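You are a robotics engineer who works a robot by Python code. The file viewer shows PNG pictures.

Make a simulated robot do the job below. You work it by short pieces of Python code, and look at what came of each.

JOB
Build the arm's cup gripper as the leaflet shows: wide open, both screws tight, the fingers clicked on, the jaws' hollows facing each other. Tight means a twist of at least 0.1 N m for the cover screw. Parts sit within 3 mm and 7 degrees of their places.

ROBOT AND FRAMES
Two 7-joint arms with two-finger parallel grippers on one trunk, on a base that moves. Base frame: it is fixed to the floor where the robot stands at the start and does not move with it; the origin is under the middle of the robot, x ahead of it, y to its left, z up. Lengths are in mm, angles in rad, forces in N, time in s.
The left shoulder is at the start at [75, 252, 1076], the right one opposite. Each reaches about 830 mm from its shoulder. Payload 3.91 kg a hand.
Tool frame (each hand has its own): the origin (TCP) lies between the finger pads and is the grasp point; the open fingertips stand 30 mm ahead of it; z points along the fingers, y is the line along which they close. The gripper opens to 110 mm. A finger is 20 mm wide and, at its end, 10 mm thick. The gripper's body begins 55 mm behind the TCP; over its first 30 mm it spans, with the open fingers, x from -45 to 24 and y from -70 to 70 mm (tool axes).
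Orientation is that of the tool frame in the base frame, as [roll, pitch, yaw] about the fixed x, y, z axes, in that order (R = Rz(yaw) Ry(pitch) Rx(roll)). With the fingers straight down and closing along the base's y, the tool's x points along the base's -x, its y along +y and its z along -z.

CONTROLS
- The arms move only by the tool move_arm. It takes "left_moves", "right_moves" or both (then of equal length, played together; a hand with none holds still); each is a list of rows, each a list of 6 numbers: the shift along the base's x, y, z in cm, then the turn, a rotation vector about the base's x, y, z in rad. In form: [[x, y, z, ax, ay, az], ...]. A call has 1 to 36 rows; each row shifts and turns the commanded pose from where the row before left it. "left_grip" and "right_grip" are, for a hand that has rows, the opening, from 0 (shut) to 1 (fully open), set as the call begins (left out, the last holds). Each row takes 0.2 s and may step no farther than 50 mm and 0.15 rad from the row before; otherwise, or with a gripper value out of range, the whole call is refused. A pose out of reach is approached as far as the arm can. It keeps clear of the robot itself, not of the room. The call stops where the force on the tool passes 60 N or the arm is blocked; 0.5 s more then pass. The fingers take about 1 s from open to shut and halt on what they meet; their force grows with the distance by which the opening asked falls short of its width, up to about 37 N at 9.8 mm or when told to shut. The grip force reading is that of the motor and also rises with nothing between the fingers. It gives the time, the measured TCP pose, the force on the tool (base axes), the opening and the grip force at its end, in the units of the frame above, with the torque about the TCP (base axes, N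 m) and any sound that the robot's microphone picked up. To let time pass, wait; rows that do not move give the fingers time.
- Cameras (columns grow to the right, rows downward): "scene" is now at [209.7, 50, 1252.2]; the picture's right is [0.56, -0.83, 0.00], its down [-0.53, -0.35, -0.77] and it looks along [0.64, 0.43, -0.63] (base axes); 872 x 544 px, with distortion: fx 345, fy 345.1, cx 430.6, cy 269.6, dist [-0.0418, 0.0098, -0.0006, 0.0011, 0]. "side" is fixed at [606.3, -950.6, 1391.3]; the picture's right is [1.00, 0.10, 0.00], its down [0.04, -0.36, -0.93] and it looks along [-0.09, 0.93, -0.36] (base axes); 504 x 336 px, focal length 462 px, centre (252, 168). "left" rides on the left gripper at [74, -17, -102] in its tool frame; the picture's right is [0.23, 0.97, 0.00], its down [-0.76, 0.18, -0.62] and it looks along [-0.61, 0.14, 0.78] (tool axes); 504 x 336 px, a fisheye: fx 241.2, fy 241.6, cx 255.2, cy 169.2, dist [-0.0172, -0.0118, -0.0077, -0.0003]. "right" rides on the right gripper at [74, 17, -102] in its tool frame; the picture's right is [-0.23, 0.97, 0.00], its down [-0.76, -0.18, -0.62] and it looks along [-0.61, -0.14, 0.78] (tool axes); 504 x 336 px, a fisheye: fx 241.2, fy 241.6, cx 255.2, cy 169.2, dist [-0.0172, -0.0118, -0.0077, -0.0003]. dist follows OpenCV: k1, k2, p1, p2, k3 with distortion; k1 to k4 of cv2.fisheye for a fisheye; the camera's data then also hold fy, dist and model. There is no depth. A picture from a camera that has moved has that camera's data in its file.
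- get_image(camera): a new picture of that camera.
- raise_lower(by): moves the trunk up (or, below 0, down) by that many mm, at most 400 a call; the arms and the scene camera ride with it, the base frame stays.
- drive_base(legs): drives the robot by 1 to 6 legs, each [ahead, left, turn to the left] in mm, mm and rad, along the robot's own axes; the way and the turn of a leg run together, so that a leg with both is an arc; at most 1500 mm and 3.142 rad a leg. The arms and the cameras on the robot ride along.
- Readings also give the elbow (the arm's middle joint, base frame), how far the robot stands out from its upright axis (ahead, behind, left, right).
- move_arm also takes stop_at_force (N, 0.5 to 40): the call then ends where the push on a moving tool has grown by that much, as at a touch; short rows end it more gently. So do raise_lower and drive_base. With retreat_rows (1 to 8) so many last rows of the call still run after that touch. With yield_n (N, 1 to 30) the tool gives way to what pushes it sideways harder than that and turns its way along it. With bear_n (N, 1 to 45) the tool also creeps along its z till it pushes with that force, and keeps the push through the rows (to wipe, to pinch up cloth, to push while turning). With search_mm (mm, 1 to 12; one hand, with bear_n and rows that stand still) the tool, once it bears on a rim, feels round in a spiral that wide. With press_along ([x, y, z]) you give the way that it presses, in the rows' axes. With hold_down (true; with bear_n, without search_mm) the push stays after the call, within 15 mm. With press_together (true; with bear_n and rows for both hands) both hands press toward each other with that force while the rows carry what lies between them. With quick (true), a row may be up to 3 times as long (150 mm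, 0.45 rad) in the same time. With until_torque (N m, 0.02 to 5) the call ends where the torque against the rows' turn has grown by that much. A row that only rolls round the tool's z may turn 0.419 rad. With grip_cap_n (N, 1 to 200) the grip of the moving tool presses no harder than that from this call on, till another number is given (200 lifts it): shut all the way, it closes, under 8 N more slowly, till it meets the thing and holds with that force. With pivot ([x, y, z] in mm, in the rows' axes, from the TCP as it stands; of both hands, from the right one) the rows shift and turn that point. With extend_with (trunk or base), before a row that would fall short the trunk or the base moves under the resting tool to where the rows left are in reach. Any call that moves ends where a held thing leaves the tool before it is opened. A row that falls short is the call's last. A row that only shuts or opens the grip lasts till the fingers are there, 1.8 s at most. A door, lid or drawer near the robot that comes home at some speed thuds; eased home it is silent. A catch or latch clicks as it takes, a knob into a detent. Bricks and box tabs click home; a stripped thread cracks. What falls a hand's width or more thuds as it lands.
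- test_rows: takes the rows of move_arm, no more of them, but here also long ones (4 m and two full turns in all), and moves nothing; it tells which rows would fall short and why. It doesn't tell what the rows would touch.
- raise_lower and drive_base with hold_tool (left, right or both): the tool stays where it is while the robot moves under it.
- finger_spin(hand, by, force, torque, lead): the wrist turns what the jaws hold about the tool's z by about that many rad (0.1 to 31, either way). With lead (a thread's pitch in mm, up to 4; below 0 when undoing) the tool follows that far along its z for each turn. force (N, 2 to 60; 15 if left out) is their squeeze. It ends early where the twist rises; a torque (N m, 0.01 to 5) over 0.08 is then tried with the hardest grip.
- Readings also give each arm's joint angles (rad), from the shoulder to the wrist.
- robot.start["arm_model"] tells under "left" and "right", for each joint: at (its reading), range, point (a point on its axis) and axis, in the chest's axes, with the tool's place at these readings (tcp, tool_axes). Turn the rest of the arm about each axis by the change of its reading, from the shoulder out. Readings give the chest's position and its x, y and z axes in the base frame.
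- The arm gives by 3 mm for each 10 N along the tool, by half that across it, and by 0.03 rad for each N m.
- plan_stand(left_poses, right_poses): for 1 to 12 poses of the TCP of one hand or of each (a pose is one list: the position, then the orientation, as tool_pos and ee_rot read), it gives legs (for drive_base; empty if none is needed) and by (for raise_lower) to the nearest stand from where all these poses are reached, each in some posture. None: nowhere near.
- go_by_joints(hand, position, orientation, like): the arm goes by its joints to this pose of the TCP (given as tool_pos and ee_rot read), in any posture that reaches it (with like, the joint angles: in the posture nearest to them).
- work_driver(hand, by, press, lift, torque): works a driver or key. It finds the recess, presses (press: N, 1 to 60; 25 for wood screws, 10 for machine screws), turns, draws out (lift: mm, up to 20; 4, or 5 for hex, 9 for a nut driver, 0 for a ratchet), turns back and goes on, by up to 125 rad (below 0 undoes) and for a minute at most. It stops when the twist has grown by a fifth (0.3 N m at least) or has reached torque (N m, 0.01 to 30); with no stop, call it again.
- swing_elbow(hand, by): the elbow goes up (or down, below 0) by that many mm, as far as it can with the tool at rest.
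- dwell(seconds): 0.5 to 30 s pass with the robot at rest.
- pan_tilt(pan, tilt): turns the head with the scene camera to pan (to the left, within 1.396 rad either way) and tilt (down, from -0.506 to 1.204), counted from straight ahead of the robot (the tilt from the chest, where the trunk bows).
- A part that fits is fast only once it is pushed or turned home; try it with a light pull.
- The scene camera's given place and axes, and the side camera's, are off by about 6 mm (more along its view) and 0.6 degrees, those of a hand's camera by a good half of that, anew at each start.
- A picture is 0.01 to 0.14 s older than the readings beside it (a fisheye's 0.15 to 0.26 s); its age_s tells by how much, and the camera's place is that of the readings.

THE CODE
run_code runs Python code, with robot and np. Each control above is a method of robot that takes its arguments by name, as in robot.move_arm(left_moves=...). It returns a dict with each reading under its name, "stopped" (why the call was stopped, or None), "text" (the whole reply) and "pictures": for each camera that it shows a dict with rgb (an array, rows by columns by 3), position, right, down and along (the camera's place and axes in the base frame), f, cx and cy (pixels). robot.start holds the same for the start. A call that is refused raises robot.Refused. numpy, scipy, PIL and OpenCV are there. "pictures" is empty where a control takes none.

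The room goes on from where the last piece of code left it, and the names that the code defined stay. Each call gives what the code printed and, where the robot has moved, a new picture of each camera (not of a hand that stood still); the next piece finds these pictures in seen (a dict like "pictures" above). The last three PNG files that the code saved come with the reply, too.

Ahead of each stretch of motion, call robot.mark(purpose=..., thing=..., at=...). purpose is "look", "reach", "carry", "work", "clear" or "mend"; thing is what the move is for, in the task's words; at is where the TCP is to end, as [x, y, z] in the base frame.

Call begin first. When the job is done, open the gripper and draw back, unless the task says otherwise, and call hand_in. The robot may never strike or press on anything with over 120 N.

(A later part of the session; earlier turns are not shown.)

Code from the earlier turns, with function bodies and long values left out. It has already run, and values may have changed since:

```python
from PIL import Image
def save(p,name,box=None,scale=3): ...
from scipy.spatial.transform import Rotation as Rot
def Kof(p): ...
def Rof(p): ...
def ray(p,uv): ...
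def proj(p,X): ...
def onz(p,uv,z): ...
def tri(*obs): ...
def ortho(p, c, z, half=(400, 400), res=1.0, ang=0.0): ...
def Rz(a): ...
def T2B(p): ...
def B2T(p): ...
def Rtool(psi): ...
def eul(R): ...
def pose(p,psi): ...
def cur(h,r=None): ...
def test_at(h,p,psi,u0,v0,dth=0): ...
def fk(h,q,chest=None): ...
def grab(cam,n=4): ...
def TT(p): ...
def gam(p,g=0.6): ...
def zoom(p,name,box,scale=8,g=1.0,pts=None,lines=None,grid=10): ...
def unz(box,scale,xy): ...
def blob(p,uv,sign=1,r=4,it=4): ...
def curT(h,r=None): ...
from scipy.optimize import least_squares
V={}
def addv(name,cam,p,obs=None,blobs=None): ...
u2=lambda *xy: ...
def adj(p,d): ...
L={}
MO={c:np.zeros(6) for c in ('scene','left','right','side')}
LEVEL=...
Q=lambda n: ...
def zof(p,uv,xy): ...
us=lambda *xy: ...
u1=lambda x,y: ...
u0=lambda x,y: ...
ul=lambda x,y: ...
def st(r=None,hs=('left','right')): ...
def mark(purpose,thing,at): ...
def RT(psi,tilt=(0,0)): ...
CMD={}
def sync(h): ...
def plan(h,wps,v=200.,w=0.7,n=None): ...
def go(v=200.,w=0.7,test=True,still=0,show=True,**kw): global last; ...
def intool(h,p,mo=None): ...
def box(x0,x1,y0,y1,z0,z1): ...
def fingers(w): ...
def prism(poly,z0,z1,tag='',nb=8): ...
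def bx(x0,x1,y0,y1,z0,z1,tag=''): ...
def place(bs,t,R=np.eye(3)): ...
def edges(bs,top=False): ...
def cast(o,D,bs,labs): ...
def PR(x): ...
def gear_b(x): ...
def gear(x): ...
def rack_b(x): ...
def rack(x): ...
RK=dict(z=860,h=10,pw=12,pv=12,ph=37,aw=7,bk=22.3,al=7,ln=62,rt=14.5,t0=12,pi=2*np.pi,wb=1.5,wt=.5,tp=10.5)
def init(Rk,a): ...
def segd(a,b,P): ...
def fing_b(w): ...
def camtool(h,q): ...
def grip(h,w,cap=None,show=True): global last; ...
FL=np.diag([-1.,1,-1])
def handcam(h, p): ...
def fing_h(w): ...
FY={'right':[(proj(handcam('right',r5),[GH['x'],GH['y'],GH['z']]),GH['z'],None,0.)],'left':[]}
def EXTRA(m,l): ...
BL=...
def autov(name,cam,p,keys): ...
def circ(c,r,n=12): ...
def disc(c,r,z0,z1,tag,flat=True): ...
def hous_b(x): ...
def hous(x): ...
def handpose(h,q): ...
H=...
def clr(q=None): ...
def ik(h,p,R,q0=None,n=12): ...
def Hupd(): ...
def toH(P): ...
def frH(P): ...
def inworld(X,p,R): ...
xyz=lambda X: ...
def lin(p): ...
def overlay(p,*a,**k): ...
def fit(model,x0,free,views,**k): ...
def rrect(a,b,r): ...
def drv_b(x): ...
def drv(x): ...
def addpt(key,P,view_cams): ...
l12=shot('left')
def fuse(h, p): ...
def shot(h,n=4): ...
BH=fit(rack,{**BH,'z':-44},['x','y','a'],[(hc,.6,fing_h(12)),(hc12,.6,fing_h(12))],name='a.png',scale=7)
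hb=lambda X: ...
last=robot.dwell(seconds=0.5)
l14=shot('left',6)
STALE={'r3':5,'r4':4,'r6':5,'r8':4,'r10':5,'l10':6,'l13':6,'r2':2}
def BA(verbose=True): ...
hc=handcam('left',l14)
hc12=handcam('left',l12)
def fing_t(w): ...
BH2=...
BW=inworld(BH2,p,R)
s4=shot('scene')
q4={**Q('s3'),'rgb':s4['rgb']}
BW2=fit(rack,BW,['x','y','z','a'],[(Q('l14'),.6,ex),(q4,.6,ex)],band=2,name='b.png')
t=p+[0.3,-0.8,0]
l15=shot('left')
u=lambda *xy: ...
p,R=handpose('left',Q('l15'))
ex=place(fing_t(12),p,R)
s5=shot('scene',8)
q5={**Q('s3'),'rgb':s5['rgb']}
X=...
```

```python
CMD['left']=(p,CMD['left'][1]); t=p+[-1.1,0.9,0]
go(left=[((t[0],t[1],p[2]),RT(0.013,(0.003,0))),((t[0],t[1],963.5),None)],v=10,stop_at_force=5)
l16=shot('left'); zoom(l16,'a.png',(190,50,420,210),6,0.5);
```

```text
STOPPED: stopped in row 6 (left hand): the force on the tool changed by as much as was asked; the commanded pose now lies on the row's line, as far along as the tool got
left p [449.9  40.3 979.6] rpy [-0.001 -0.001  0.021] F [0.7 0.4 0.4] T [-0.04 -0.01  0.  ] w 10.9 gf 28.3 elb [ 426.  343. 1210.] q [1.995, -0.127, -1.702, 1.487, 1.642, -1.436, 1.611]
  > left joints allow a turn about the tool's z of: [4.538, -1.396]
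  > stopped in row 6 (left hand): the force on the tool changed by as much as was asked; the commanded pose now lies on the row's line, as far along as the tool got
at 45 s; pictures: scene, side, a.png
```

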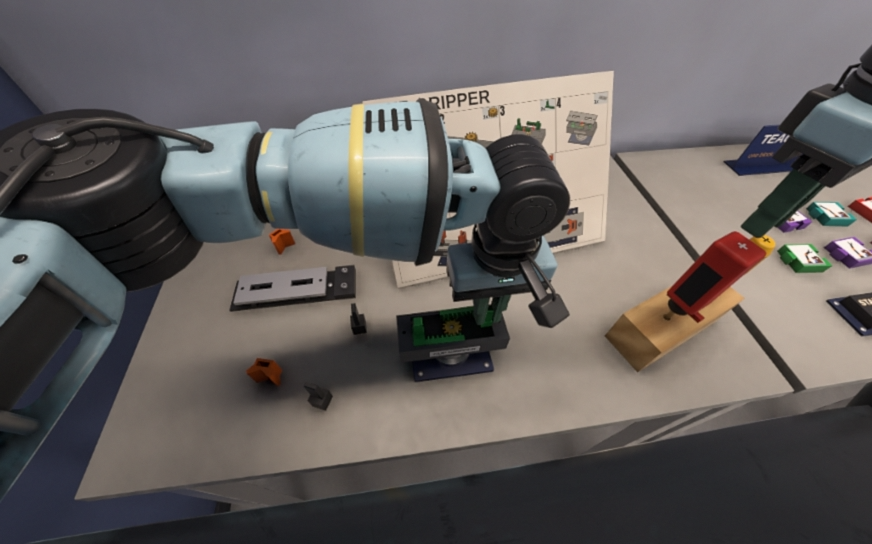

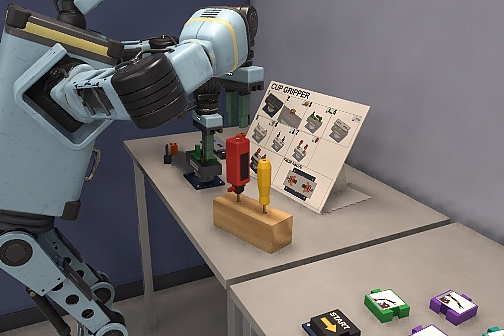

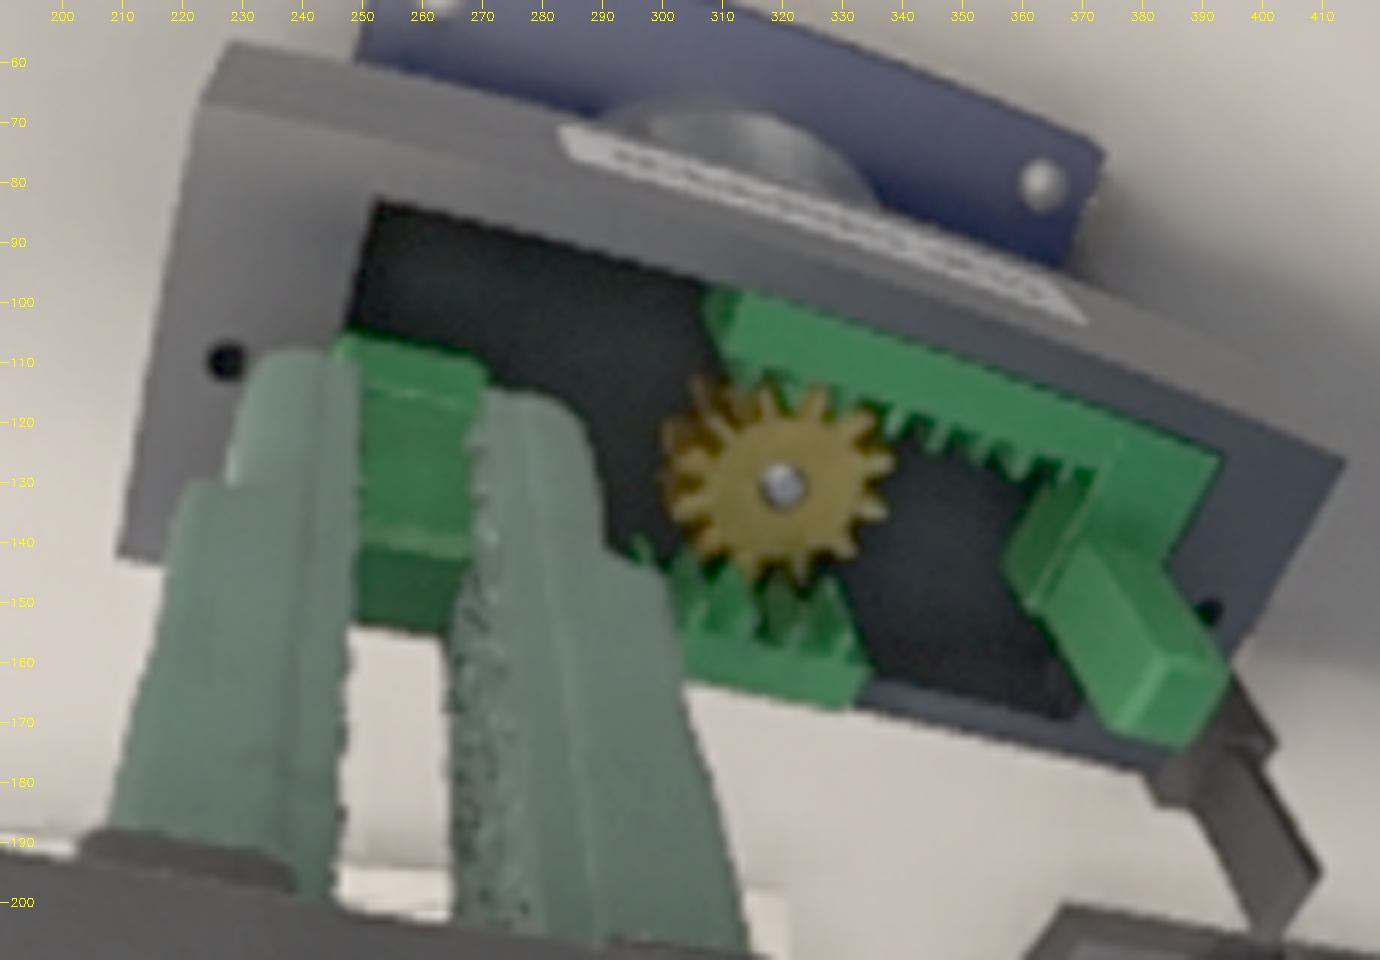

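```python
def pnp(h,p,keys,extra=None,verbose=True):
    q=adj(p,MO[h]); obs={}
    for k in keys:
        uv=proj(q,L[k]); r=BL[k][1]*q['f']/np.linalg.norm(L[k]-q['position'])+1.3
        obs[k]=(blob(p,blob(p,uv,BL[k][0],r+1),BL[k][0],r),0.2 if BL[k][0]<0 else 0.35)
    for k,uv in (extra or {}).items(): obs[k]=(np.array(uv),0.5)
    sv=np.array([1.]*3+[.002]*3)
    f=lambda x:np.r_[x,np.concatenate([(proj(adj(p,MO[h]+x*sv),L[k])-o)/s for k,(o,s) in obs.items()])]
    s=least_squares(f,np.zeros(6),loss='soft_l1',f_scale=2.)
    if verbose: print('pnp',(s.x*sv)[:3].round(1),'max res',np.abs(s.fun[6:]).max().round(1))
    return adj(p,MO[h]+s.x*sv)
pa=handpose('left',pnp('left',l15,['hR','pin','bL','bR']))[0]; p,R=handpose('left',pnp('left',l16,['hR','pin','bL','bR'])); print(pa,p,p-pa)
CMD['left']=(p,CMD['left'][1]); t=pa+[-2.0,0.6,0]
go(left=[((t[0],t[1],p[2]+0.5),RT(0.009,(0.003,0))),((t[0],t[1],964.5),None)],v=10,stop_at_force=5)
l17=shot('left'); zoom(l17,'a.png',(190,50,420,210),6,0.5);
print(handpose('left',pnp('left',l17,['hR','pin','bL','bR']))[0])
```

```text
pnp [-0.3  0.1  0.6] max res 0.7
pnp [ 0.1 -0.1 -1. ] max res 5.3
[451.2    39.463 978.578] [449.97   39.81  979.615] [-1.23   0.347  1.037]
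STOPPED: stopped in row 7 (left hand): the force on the tool changed by as much as was asked; the commanded pose now lies on the row's line, as far along as the tool got
left p [449.2  41.2 978.2] rpy [-0.001 -0.001  0.012] F [ 0.3 -0.1  0.1] T [ 0.05 -0.02  0.  ] w 10.9 gf 28.4 elb [ 425.  346. 1208.] q [1.991, -0.124, -1.702, 1.497, 1.637, -1.436, 1.607]
  > left joints allow a turn about the tool's z of: [4.538, -1.396]
  > stopped in row 7 (left hand): the force on the tool changed by as much as was asked; the commanded pose now lies on the row's line, as far along as the tool got
pnp [-0.5  0.   0.2] max res 0.6
[449.007  40.914 977.389]
at 47 s; pictures: scene, side, a.png
```

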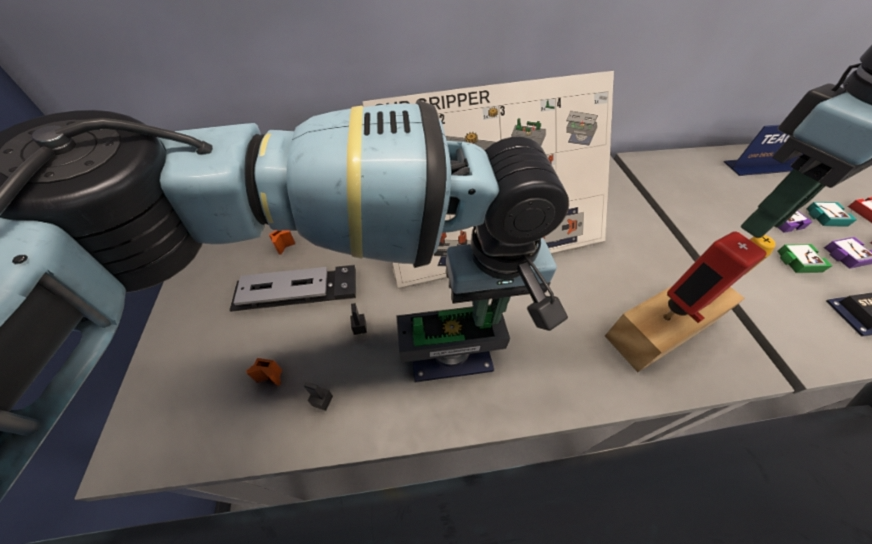

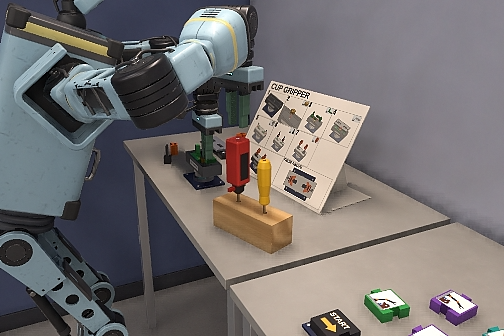

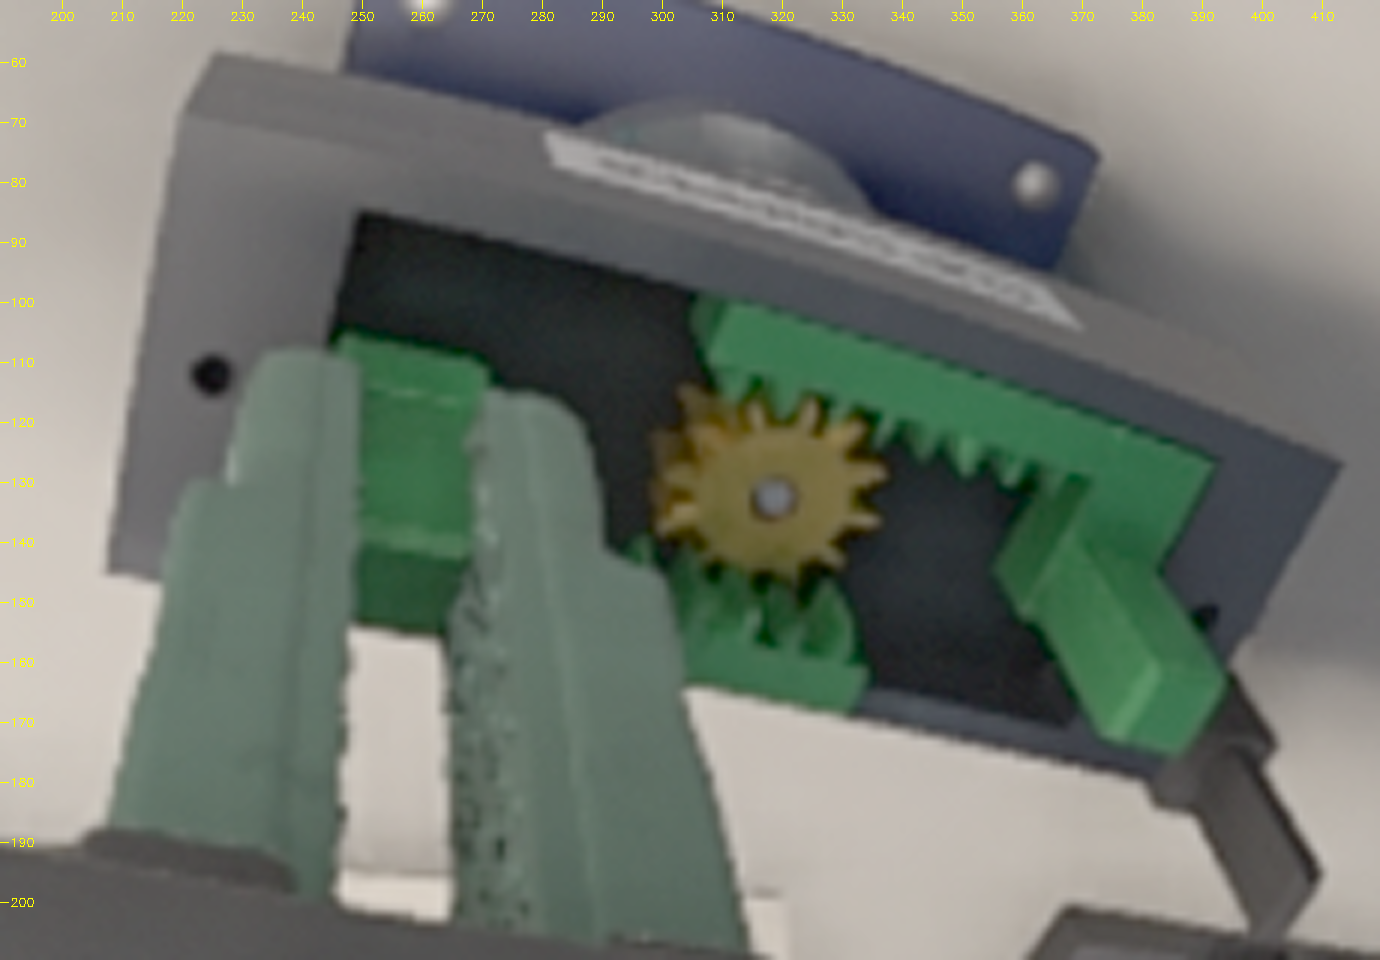

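```python
def rel(h,ds,show=True,**kw):
    global last
    rows=[list(T2B(d[:3])/10)+(list(T2B(d[3:])) if len(d)>3 else [0,0,0]) for d in ds]
    if h[0]+'w' in kw: kw[h+'_grip']=kw.pop(h[0]+'w')/110.
    last=robot.move_arm(**{h+'_moves':[[float(x) for x in r] for r in rows]},**kw)
    R=CMD[h][1]
    for d in ds:
        if len(d)>3: R=Rot.from_rotvec(d[3:]).as_matrix()@R
    CMD[h]=(curT(h)[0] if (last['stopped'] or 'bear_n' in kw or 'yield_n' in kw) else CMD[h][0]+np.sum([d[:3] for d in ds],0),R)
    if show: st(last,[h])
rel('left',[(0.25,-0.22,0)]*4+[(0,0,0)]*6,bear_n=3)
l18=shot('left'); zoom(l18,'a.png',(190,50,420,210),6,0.5);
print(handpose('left',pnp('left',l18,['hR','pin','bL','bR']))[0])
```

```text
left p [449.6  40.  976.9] rpy [ 0.006 -0.004  0.013] F [0.5 0.2 2.2] T [ 0.14 -0.02  0.  ] w 10.9 gf 28.8 elb [ 425.  343. 1206.] q [1.991, -0.129, -1.703, 1.491, 1.637, -1.442, 1.607]
  > left_mean force: [-0.44, 0.92, 2.55]
  > right_mean force: [-0.11, -0.11, -0.07]
  > left joints allow a turn about the tool's z of: [4.538, -1.396]
pnp [ 0.5 -0.9 -0.1] max res 0.6
[448.678  40.08  977.367]
at 49 s; pictures: scene, side, a.png
```

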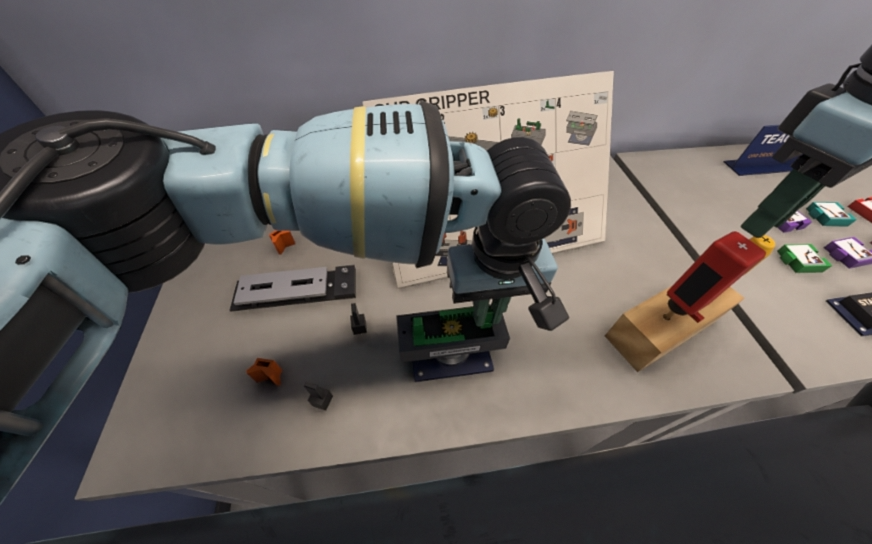

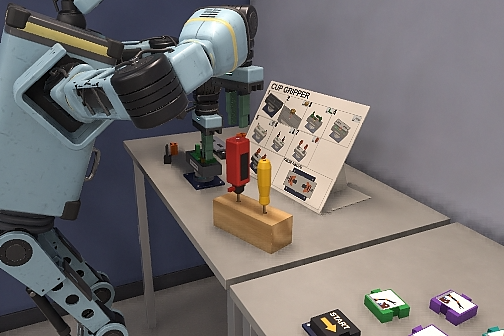

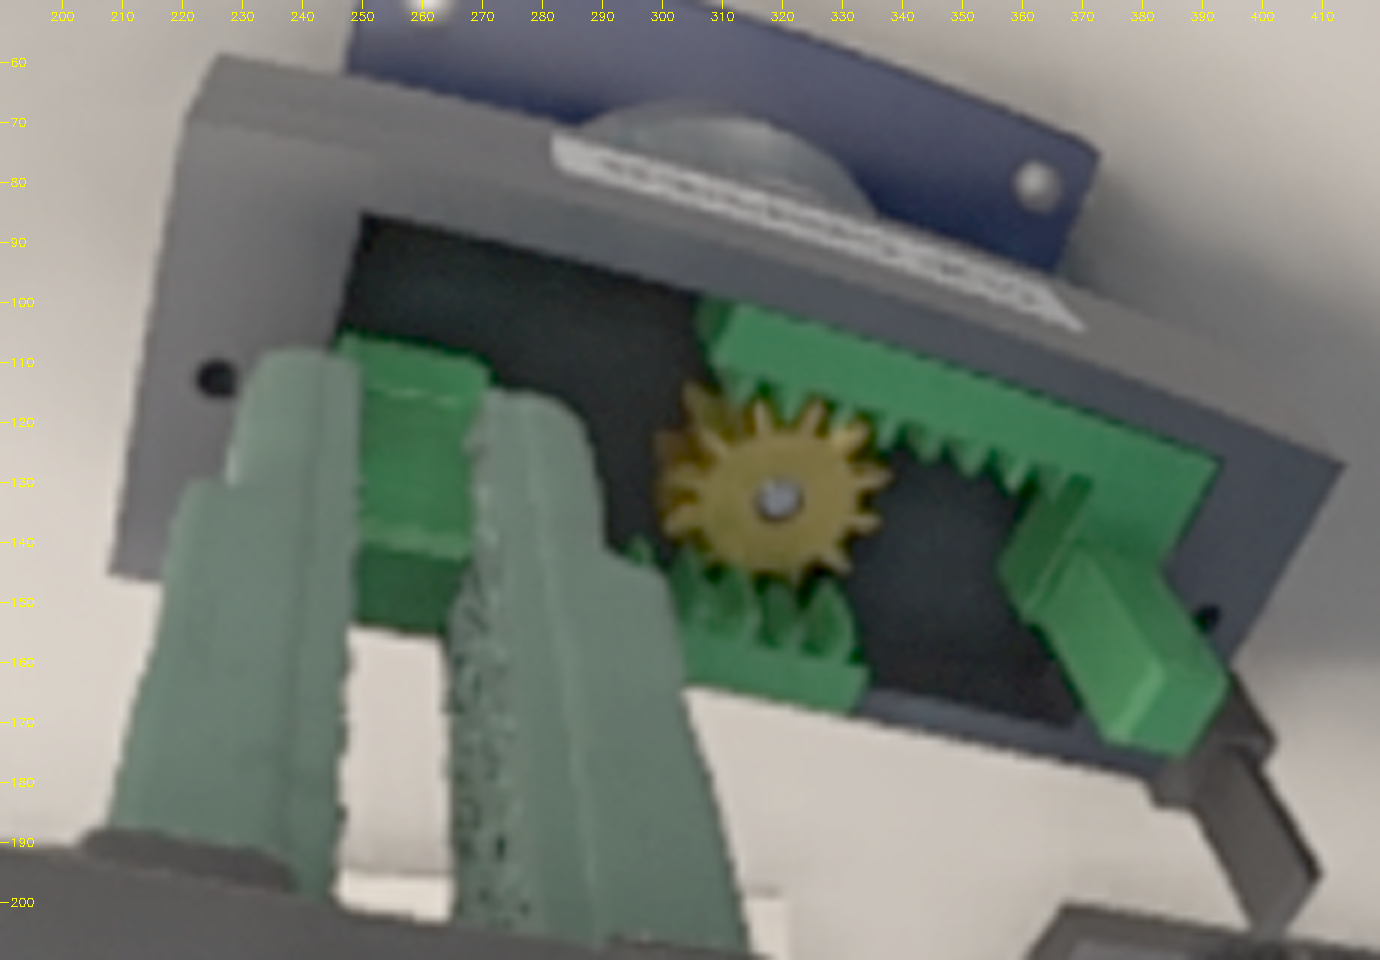

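```python
rel('left',[(0.3,0.0,0)]*4+[(0,0,0)]*6,bear_n=3)
l19=shot('left'); zoom(l19,'a.png',(190,50,420,210),6,0.5);
print(handpose('left',pnp('left',l19,['hR','pin','bL','bR']))[0])
```

```text
left p [450.4  40.5 971.1] rpy [-0.001  0.001  0.011] F [-2.3  0.7 -0.2] T [0.02 0.09 0.02] w 10.9 gf 28.4 elb [ 426.  347. 1202.] q [1.977, -0.127, -1.709, 1.484, 1.63, -1.431, 1.599]
  > left_mean force: [-2.34, -1.4, 0.49]
  > right_mean force: [0.08, 0.04, -0.04]
  > left joints allow a turn about the tool's z of: [4.538, -1.396]
pnp [-0.  -0.5 -0.8] max res 2.9
[449.98   40.088 971.046]
at 51 s; pictures: scene, left, side, a.png
```

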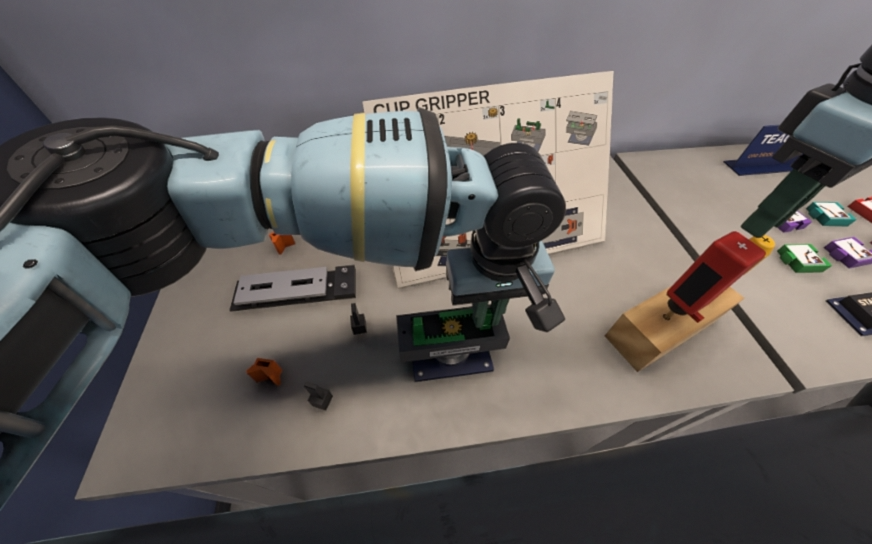

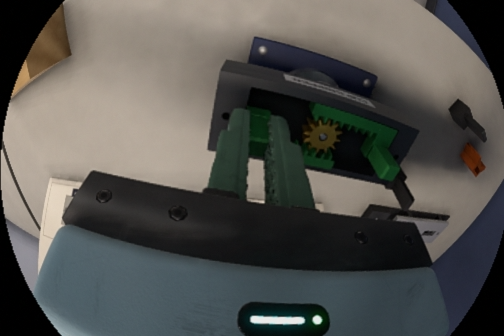

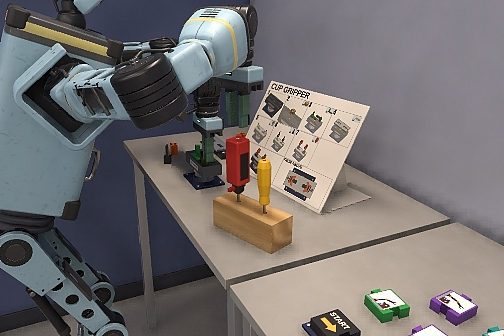

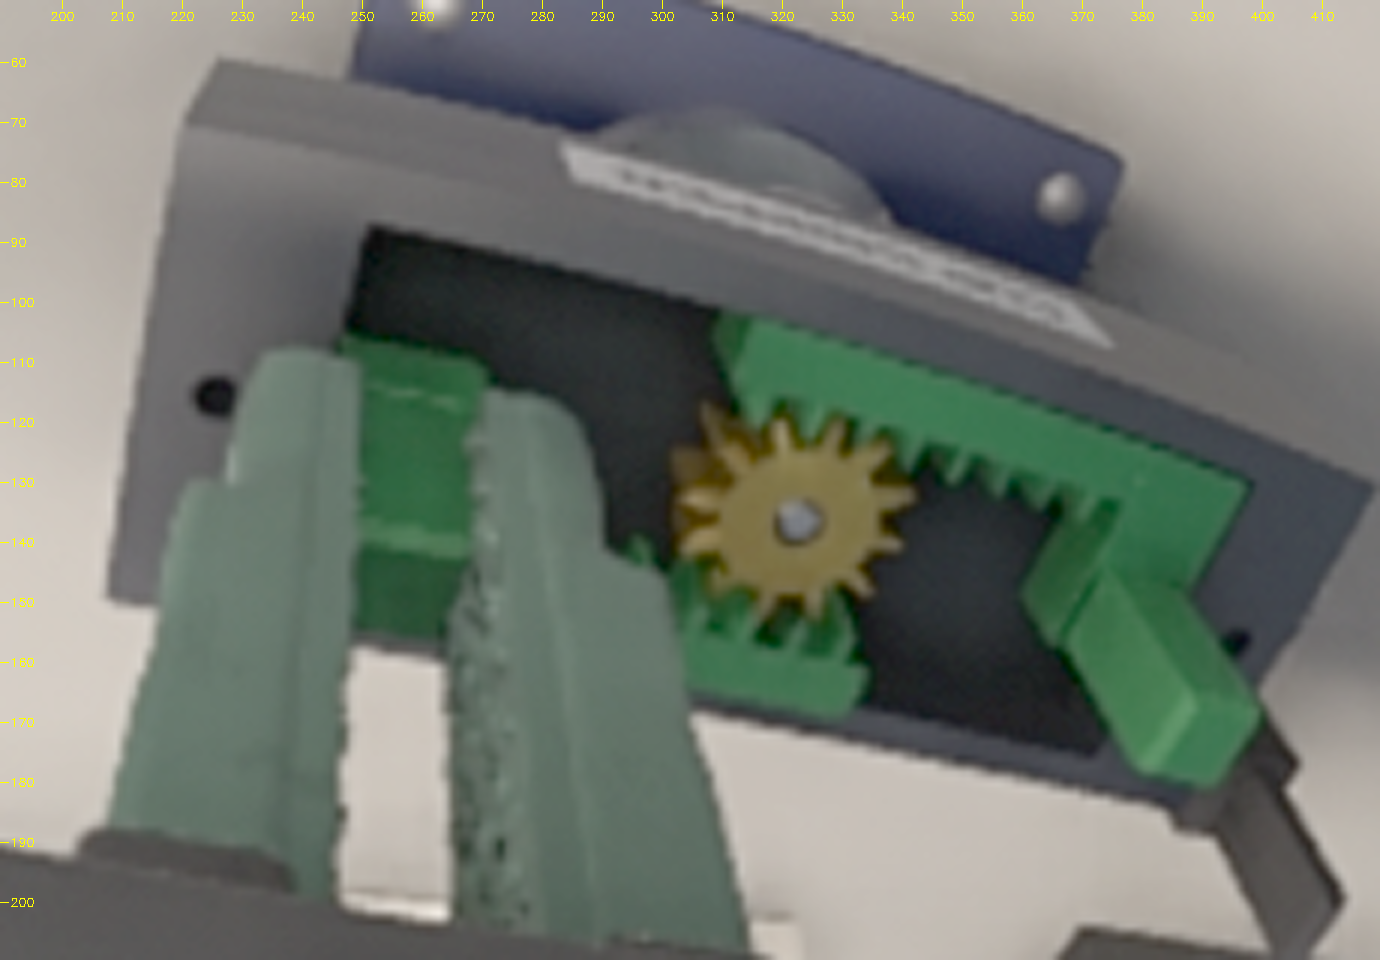

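```python
rel('left',[(-0.2,0.0,0)]+[(0,0,0)]*5,bear_n=5)
l20=shot('left'); zoom(l20,'a.png',(190,50,420,210),6,0.5);
print(handpose('left',pnp('left',l20,['pin','bL','bR']))[0])
def cover_b(x):
    W,Ln,sw,s0,s1,t=x['W'],x['L'],x['sw'],x['s0'],x['s1'],x['t']
    bs=[bx(-W,-sw,-Ln,Ln,-t,0,'c'),bx(sw,W,-Ln,Ln,-t,0,'c'),bx(-sw,sw,s1,Ln,-t,0,'c'),bx(-sw,sw,-Ln,-s1,-t,0,'c'),bx(-sw,sw,-s0,s0,-t,0,'c')]
    bs[0]['lab'][3]='ci0';bs[1]['lab'][5]='ci1';bs[2]['lab'][2]='ci2';bs[3]['lab'][4]='ci3';bs[4]['lab'][2]='ci2';bs[4]['lab'][4]='ci3'
    return bs+[disc((0,67),2.4,-1,0.02,'ch'),disc((0,-67),2.4,-1,0.02,'ch')]
def cover(x): return place(cover_b(x),xyz(x),PR(x))
def cover_tray(x): return place(cover_b(x)+[bx(-x['tw'],x['tw'],-125,x['tl'],-19.5,-17.5,'tr')]+[bx(-x['tw']+1,x['tw']-1,s*x['rb']-3,s*x['rb']+3,-18,-x['t']-.01,'rb') for s in (1,-1)],xyz(x),PR(x))
c=(L['chL']+L['chR'])/2; print(L['chL'],L['chR'],L['s1'],L['s2'])
C=dict(x=c[0],y=c[1],z=c[2],a=0.008,W=28.8,L=76,sw=6.6,s0=17,s1=54,t=4,tw=30,tl=89,rb=45)
C=fit(cover_tray,C,list(C),[(Q('s1'),.6,place(fing_h(110),*handpose('left',Q('l1')))),(Q('l1'),.6,None),(Q('s0'),.6,None),(Q('s3'),.6,None)],ss=2,name='b.png',scale=3)
overlay(Q('l1'),cover_tray(C),(190,110,340,190),9,name='c.png');
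```

```text
left p [449.5  39.8 967.2] rpy [-0.004 -0.003  0.013] F [-0.6  0.7  4.9] T [-0.02 -0.02  0.01] w 10.9 gf 27.5 elb [ 424.  347. 1202.] q [1.97, -0.129, -1.716, 1.485, 1.618, -1.424, 1.604]
  > left_mean force: [-1.08, -0.34, 3.18]
  > right_mean force: [0.16, -0.31, -0.32]
  > left joints allow a turn about the tool's z of: [4.538, -1.396]
pnp [-0.1 -0.5  1.1] max res 1.0
[450.007  39.778 966.176]
[597.261 424.349 878.467] [598.311 290.732 878.475] [581.468 249.372 878.231] [615.321 249.468 878.239]
rms 9.5 it 5  x=597.53(0.04) y=357.26(0.03) z=878.92(0.04) a=0.011(0.000) W=29.12(0.04) L=75.80(0.03) sw=6.70(0.03) s0=16.01(0.07) s1=54.11(0.06) t=5.60(0.12) tw=33.08(0.06) tl=90.28(0.08) rb=42.27(0.69)
at 53 s; pictures: scene, left, side, a.png, b.png, c.png
```

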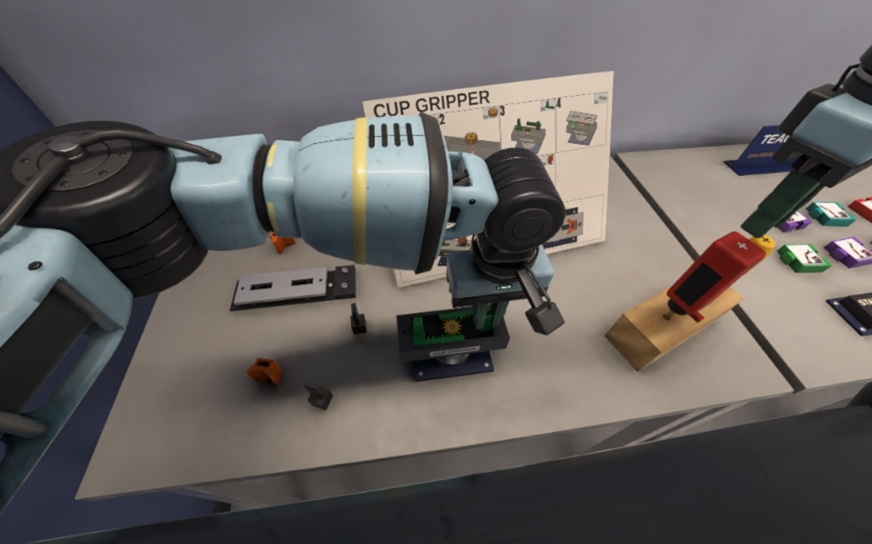

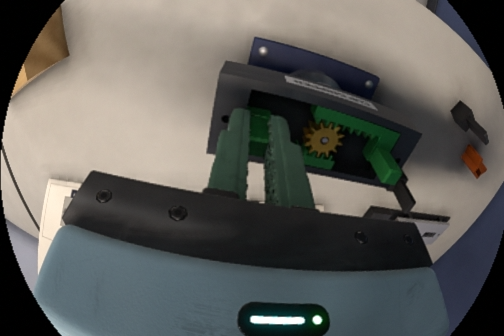

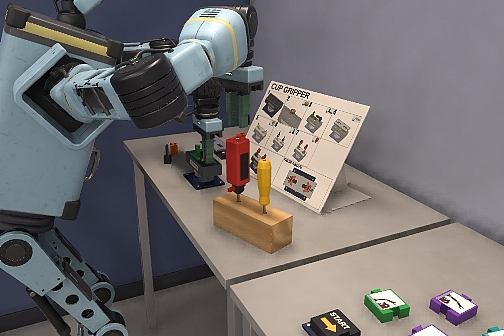

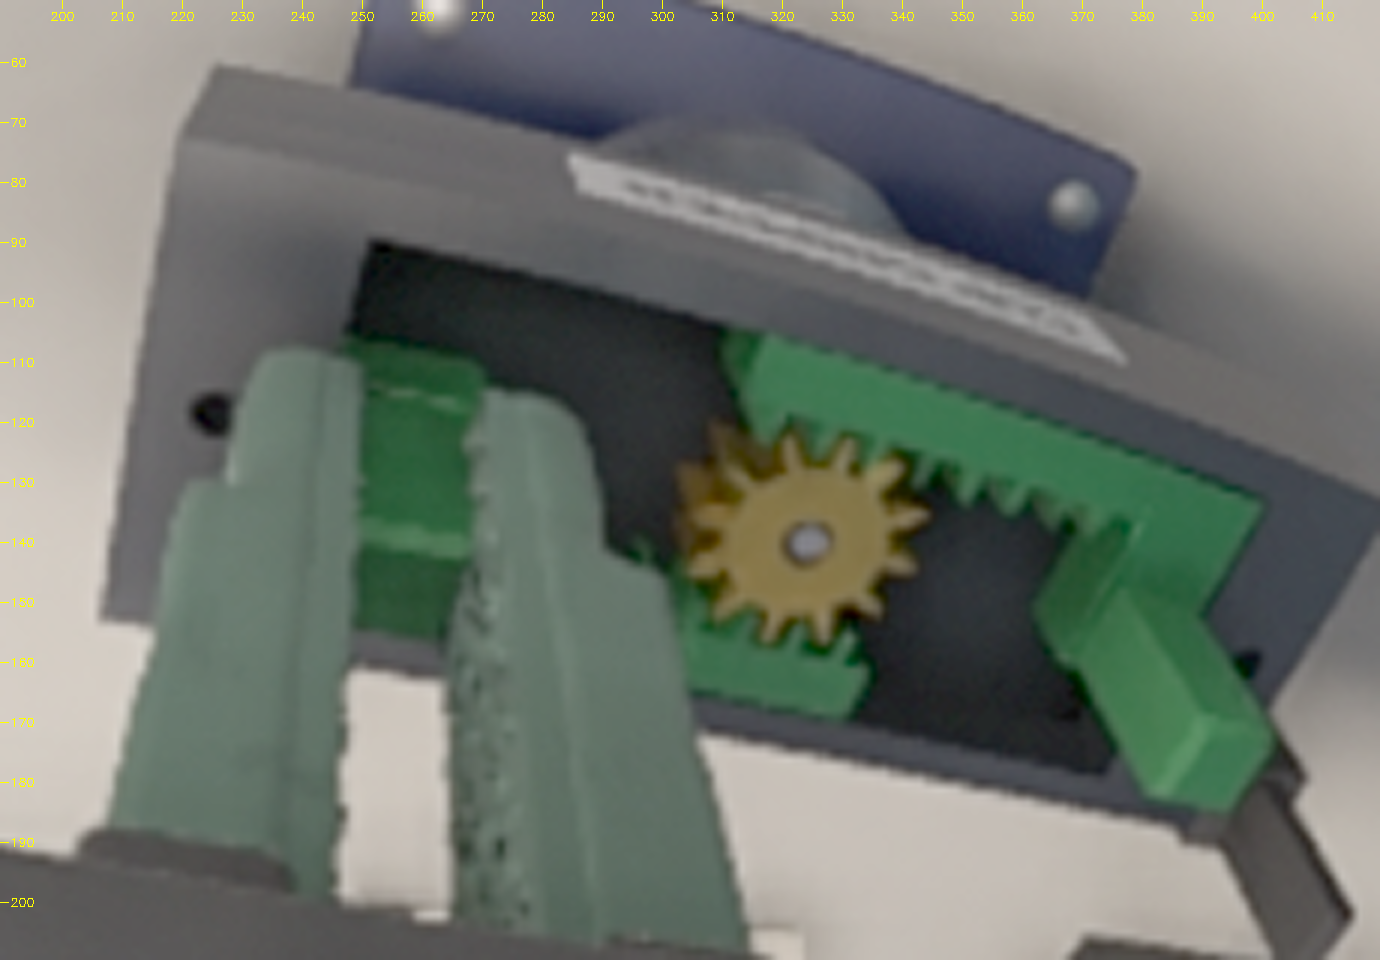

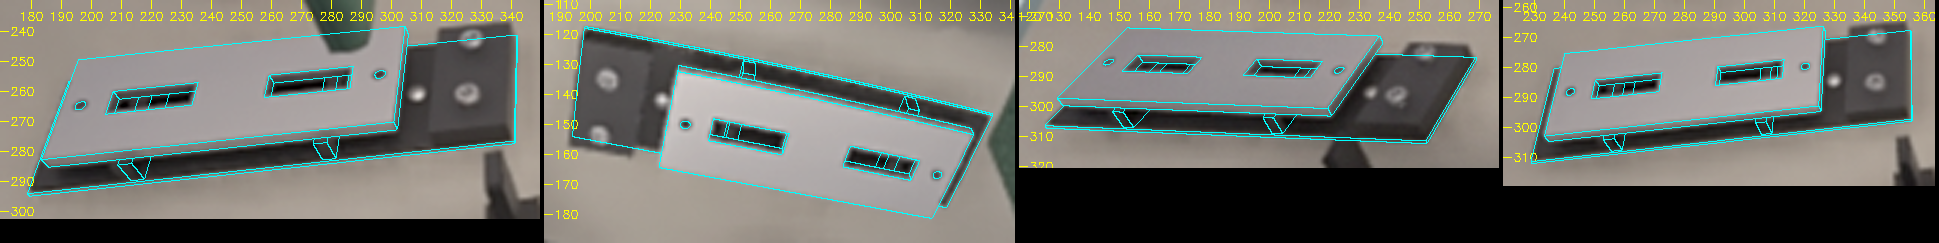

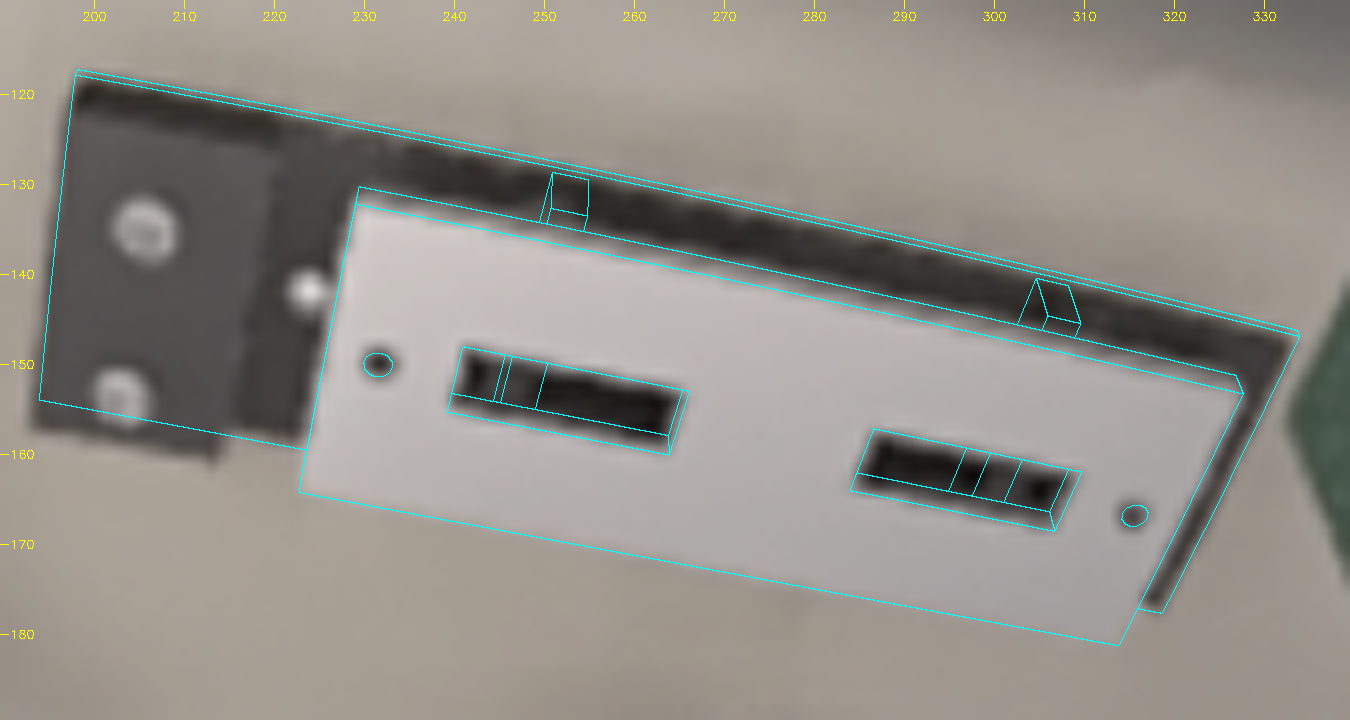

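```python
mark('clear','second rack',(450,42,1005))
grip('left',24,show=False)
go(left=[((450,40.5,1000),None)],v=120,show=False)
mark('reach','cover',(597.7,357.4,903))
go(left=[((480,150,1025),-0.55),((585,340,975),-1.45),((597.7,357.4,932),0.010-np.pi/2)],lw=78,v=220,still=2)
l21=shot('left'); q=adj(l21,MO['left']); p,R=handpose('left',q); print(p,B2T(fk('left',last['left_joint angles'])[0]))
zoom(q,'a.png',(150,0,370,220),5,0.8,pts=[L[k] for k in L]);
s6=shot('scene',8); q6={**Q('s3'),'rgb':s6['rgb']}
def racks(x):
    return rack({**RK,'x':x['xa'],'y':x['ya'],'z':H['z']-11,'a':x['a_a']})+rack({**RK,'x':x['xb'],'y':x['yb'],'z':H['z']-11,'a':x['a_b']})+hous(H)
autov('s6','scene',s6,['hL','hR','pin','bL','bR']); BA(['s6']); Hupd()
RS=fit(racks,dict(xa=450,ya=133.5,a_a=H['a']-np.pi/2,xb=450.8,yb=40,a_b=H['a']+np.pi/2),['xa','ya','a_a','xb','yb','a_b'],[(Q('s6'),.6,None)],band=2,name='b.png',scale=10)
print(toH((RS['xa'],RS['ya'],0)),toH((RS['xb'],RS['yb'],0)))
```

```text
left p [598.9 357.2 930.3] rpy [-0.004  0.    -1.559] F [ 0.7  0.3 -0.3] T [ 0.06 -0.   -0.01] w 78.0 gf 0.0 elb [ 386.  577. 1168.] q [1.869, 0.592, -1.689, 1.503, 1.531, -1.414, -0.658]
  > left_mean force: [0.14, -0.4, 0.19]
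  > right_mean force: [-0.1, -0.17, 0.17]
  > left joints allow a turn about the tool's z of: [2.269, -3.665]
[598.684 357.305 929.336] [598.461 357.153 929.41 ]
s6 rms 0.05 [-0.  -0.  -0.1] [ 0.1 -0.   0.1] []
scene [ 1.1 -2.5 -0. ] [-1.7  0.6 -5.6]
left [-0.4  2.9  4.2] [-1.6 -5.5 -1.2]
right [ 1.2 -1.1 -3.1] [-2.3 -4.7 -0.8]
H [450.395  86.741 932.525] 0.008381097059326326
rms 18.7 it 4  xa=450.15(0.21) ya=134.10(0.15) a_a=-1.556(0.007) xb=449.83(0.16) yb=39.50(0.11) a_b=1.605(0.005)
[   0.151   47.356 -932.525] [  -0.959  -47.236 -932.525]
at 58 s; pictures: scene, left, side, a.png, b.png
```

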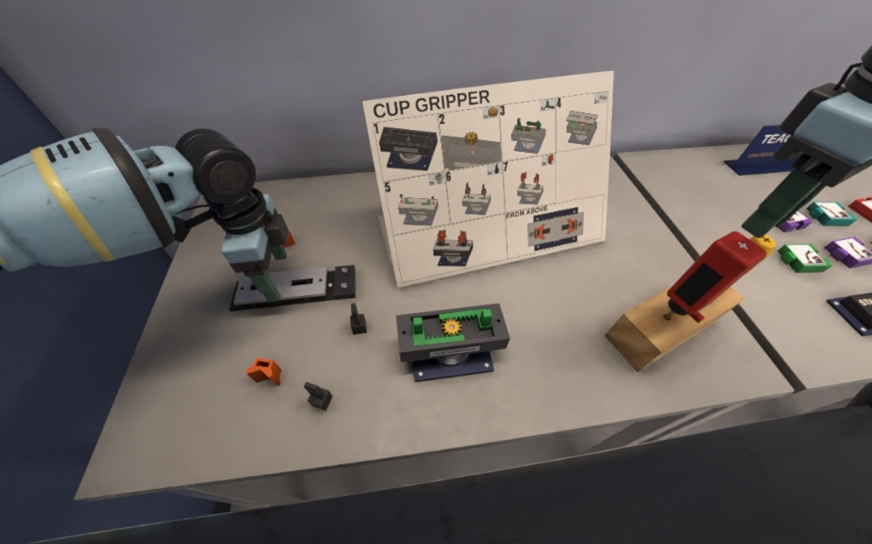

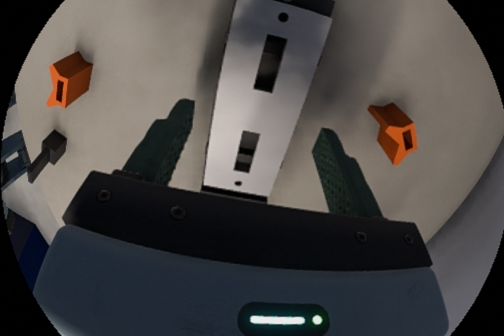

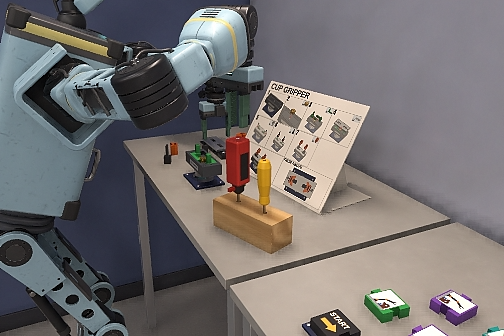

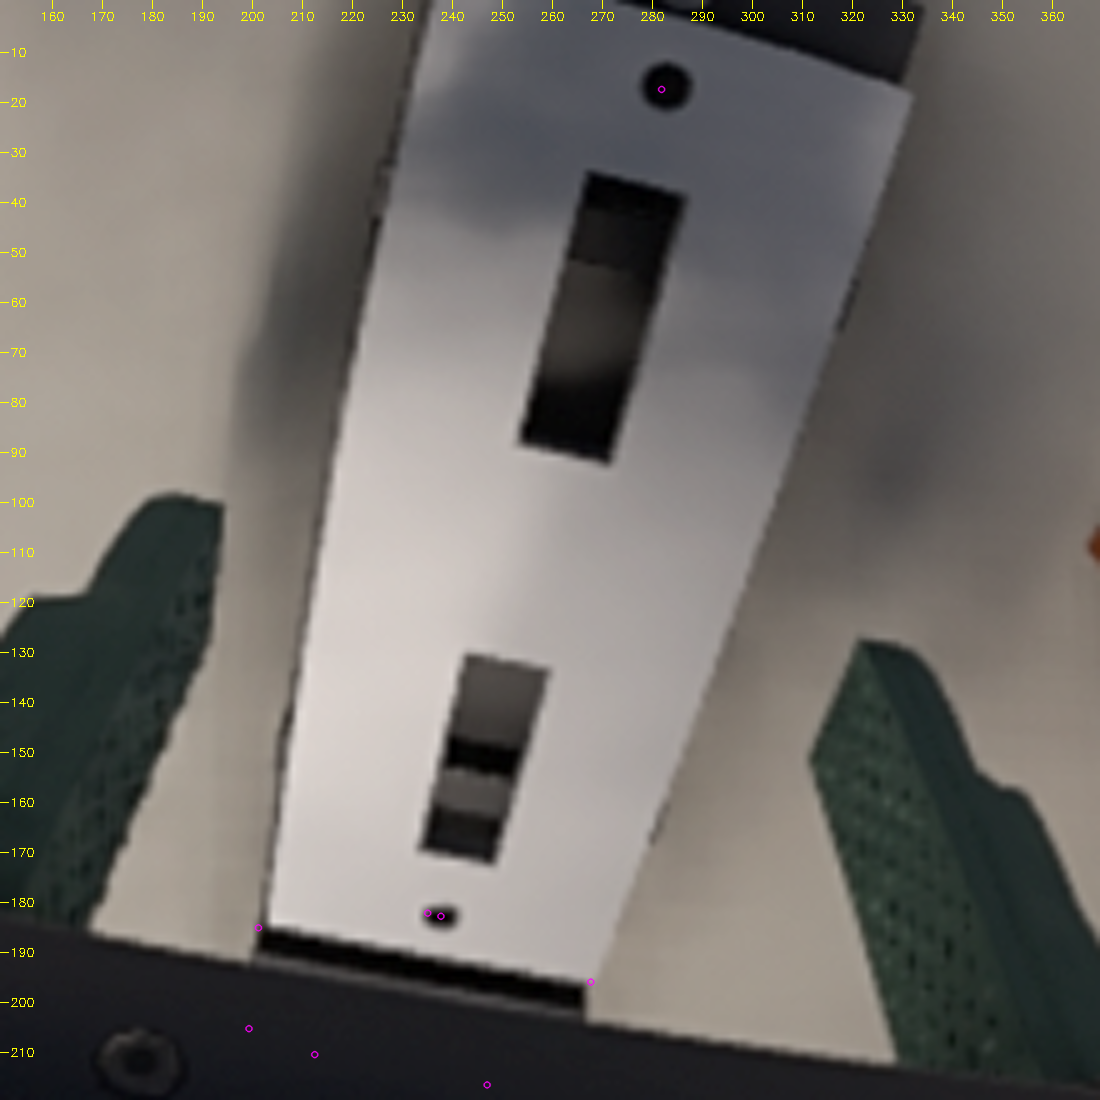

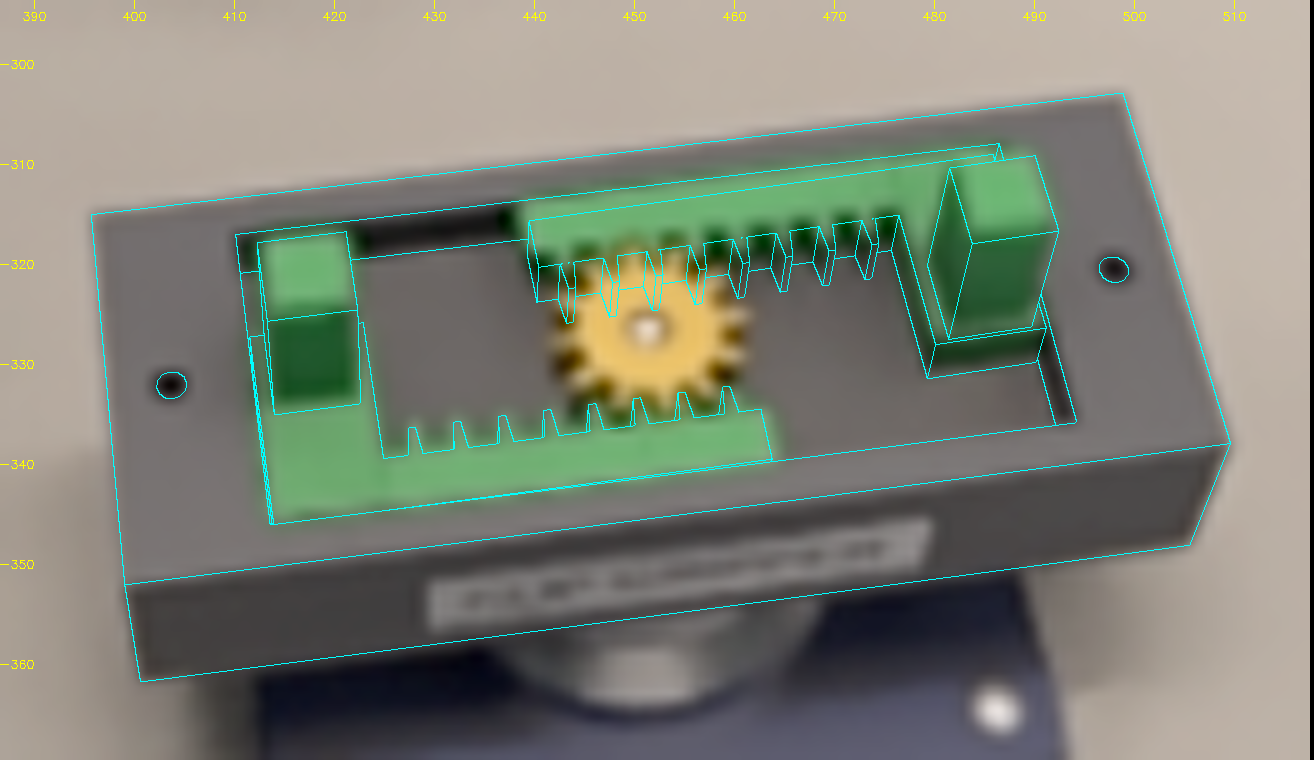

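```python
autov('l21','left',l21,['chL','chR']); BA(['l21']); Hupd()
p,R=handpose('left',Q('l21')); c=(L['chL']+L['chR'])/2; d=L['chL']-L['chR']; ca=np.arctan2(d[1],d[0])-np.pi/2; print(p,c,ca,np.linalg.norm(d),Rot.from_matrix(R).as_euler('xyz'))
u=lambda *xy:unz((150,0),5,xy)
for xy in [(586,170),(688,195),(611,466),(518,444),(464,652),(551,669),(495,864),(417,848),(912,95),(267,925),(592,986)]:
    print(((onz(Q('l21'),u(*xy),c[2])-c)@Rz(ca)).round(1))
CMD['left']=(p,CMD['left'][1])
go(left=[((c[0],c[1],c[2]+24.7),None)],v=80,still=1)
grip('left',0,25)
l22=shot('left'); hc=handcam('left',l22); print(handpose('left',adj(l22,MO['left']))[0])
zoom(l22,'a.png',(150,0,370,220),5,0.8);
```

```text
l21 rms 0.03 [-0.1 -0.1  0.3] [ 0.1  0.3 -0.5] []
scene [ 1.2 -2.6 -0. ] [-1.3  0.2 -5.2]
left [-0.5  3.   4.4] [-1.9 -4.9 -1.1]
right [ 1.2 -0.9 -3. ] [-2.5 -4.2 -0.4]
H [450.659  86.796 932.562] 0.008146200131093462
[598.676 357.237 929.042] [598.087 357.648 878.717] 0.006437714158942454 133.75102347678884 [-0.004 -0.001 -1.558]
[-6.5 53.8  0. ]
[ 6.2 54.   0. ]
[ 6.5 16.1  0. ]
[-6.1 16.2  0. ]
[ -6.4 -16.3   0. ]
[  6.4 -16.2   0. ]
[  6.3 -53.5   0. ]
[ -6.6 -53.3   0. ]
[29.1 75.8  0. ]
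[-29.  -76.2   0. ]
[ 29.  -76.7   0. ]
left p [599.1 358.  903. ] rpy [-0.004  0.    -1.557] F [ 0.4 -0.3  0.3] T [-0.01 -0.01  0.  ] w 78.0 gf 0.1 elb [ 389.  573. 1157.] q [1.838, 0.583, -1.726, 1.485, 1.511, -1.36, -0.658]
  > left joints allow a turn about the tool's z of: [2.269, -3.665]
left p [599.4 358.3 903.2] rpy [-0.004  0.    -1.557] F [-0.3  0.7  0.6] T [ 0.01  0.   -0.02] w 57.3 gf 21.5 elb [ 389.  573. 1157.] q [1.838, 0.583, -1.724, 1.485, 1.511, -1.36, -0.66]
  > left_mean force: [0.07, 0.05, -0.19]
  > right_mean force: [-0.15, 0.12, 0.14]
  > left joints allow a turn about the tool's z of: [2.269, -3.665]
[598.477 358.127 903.112]
at 60 s; pictures: scene, left, side, a.png
```

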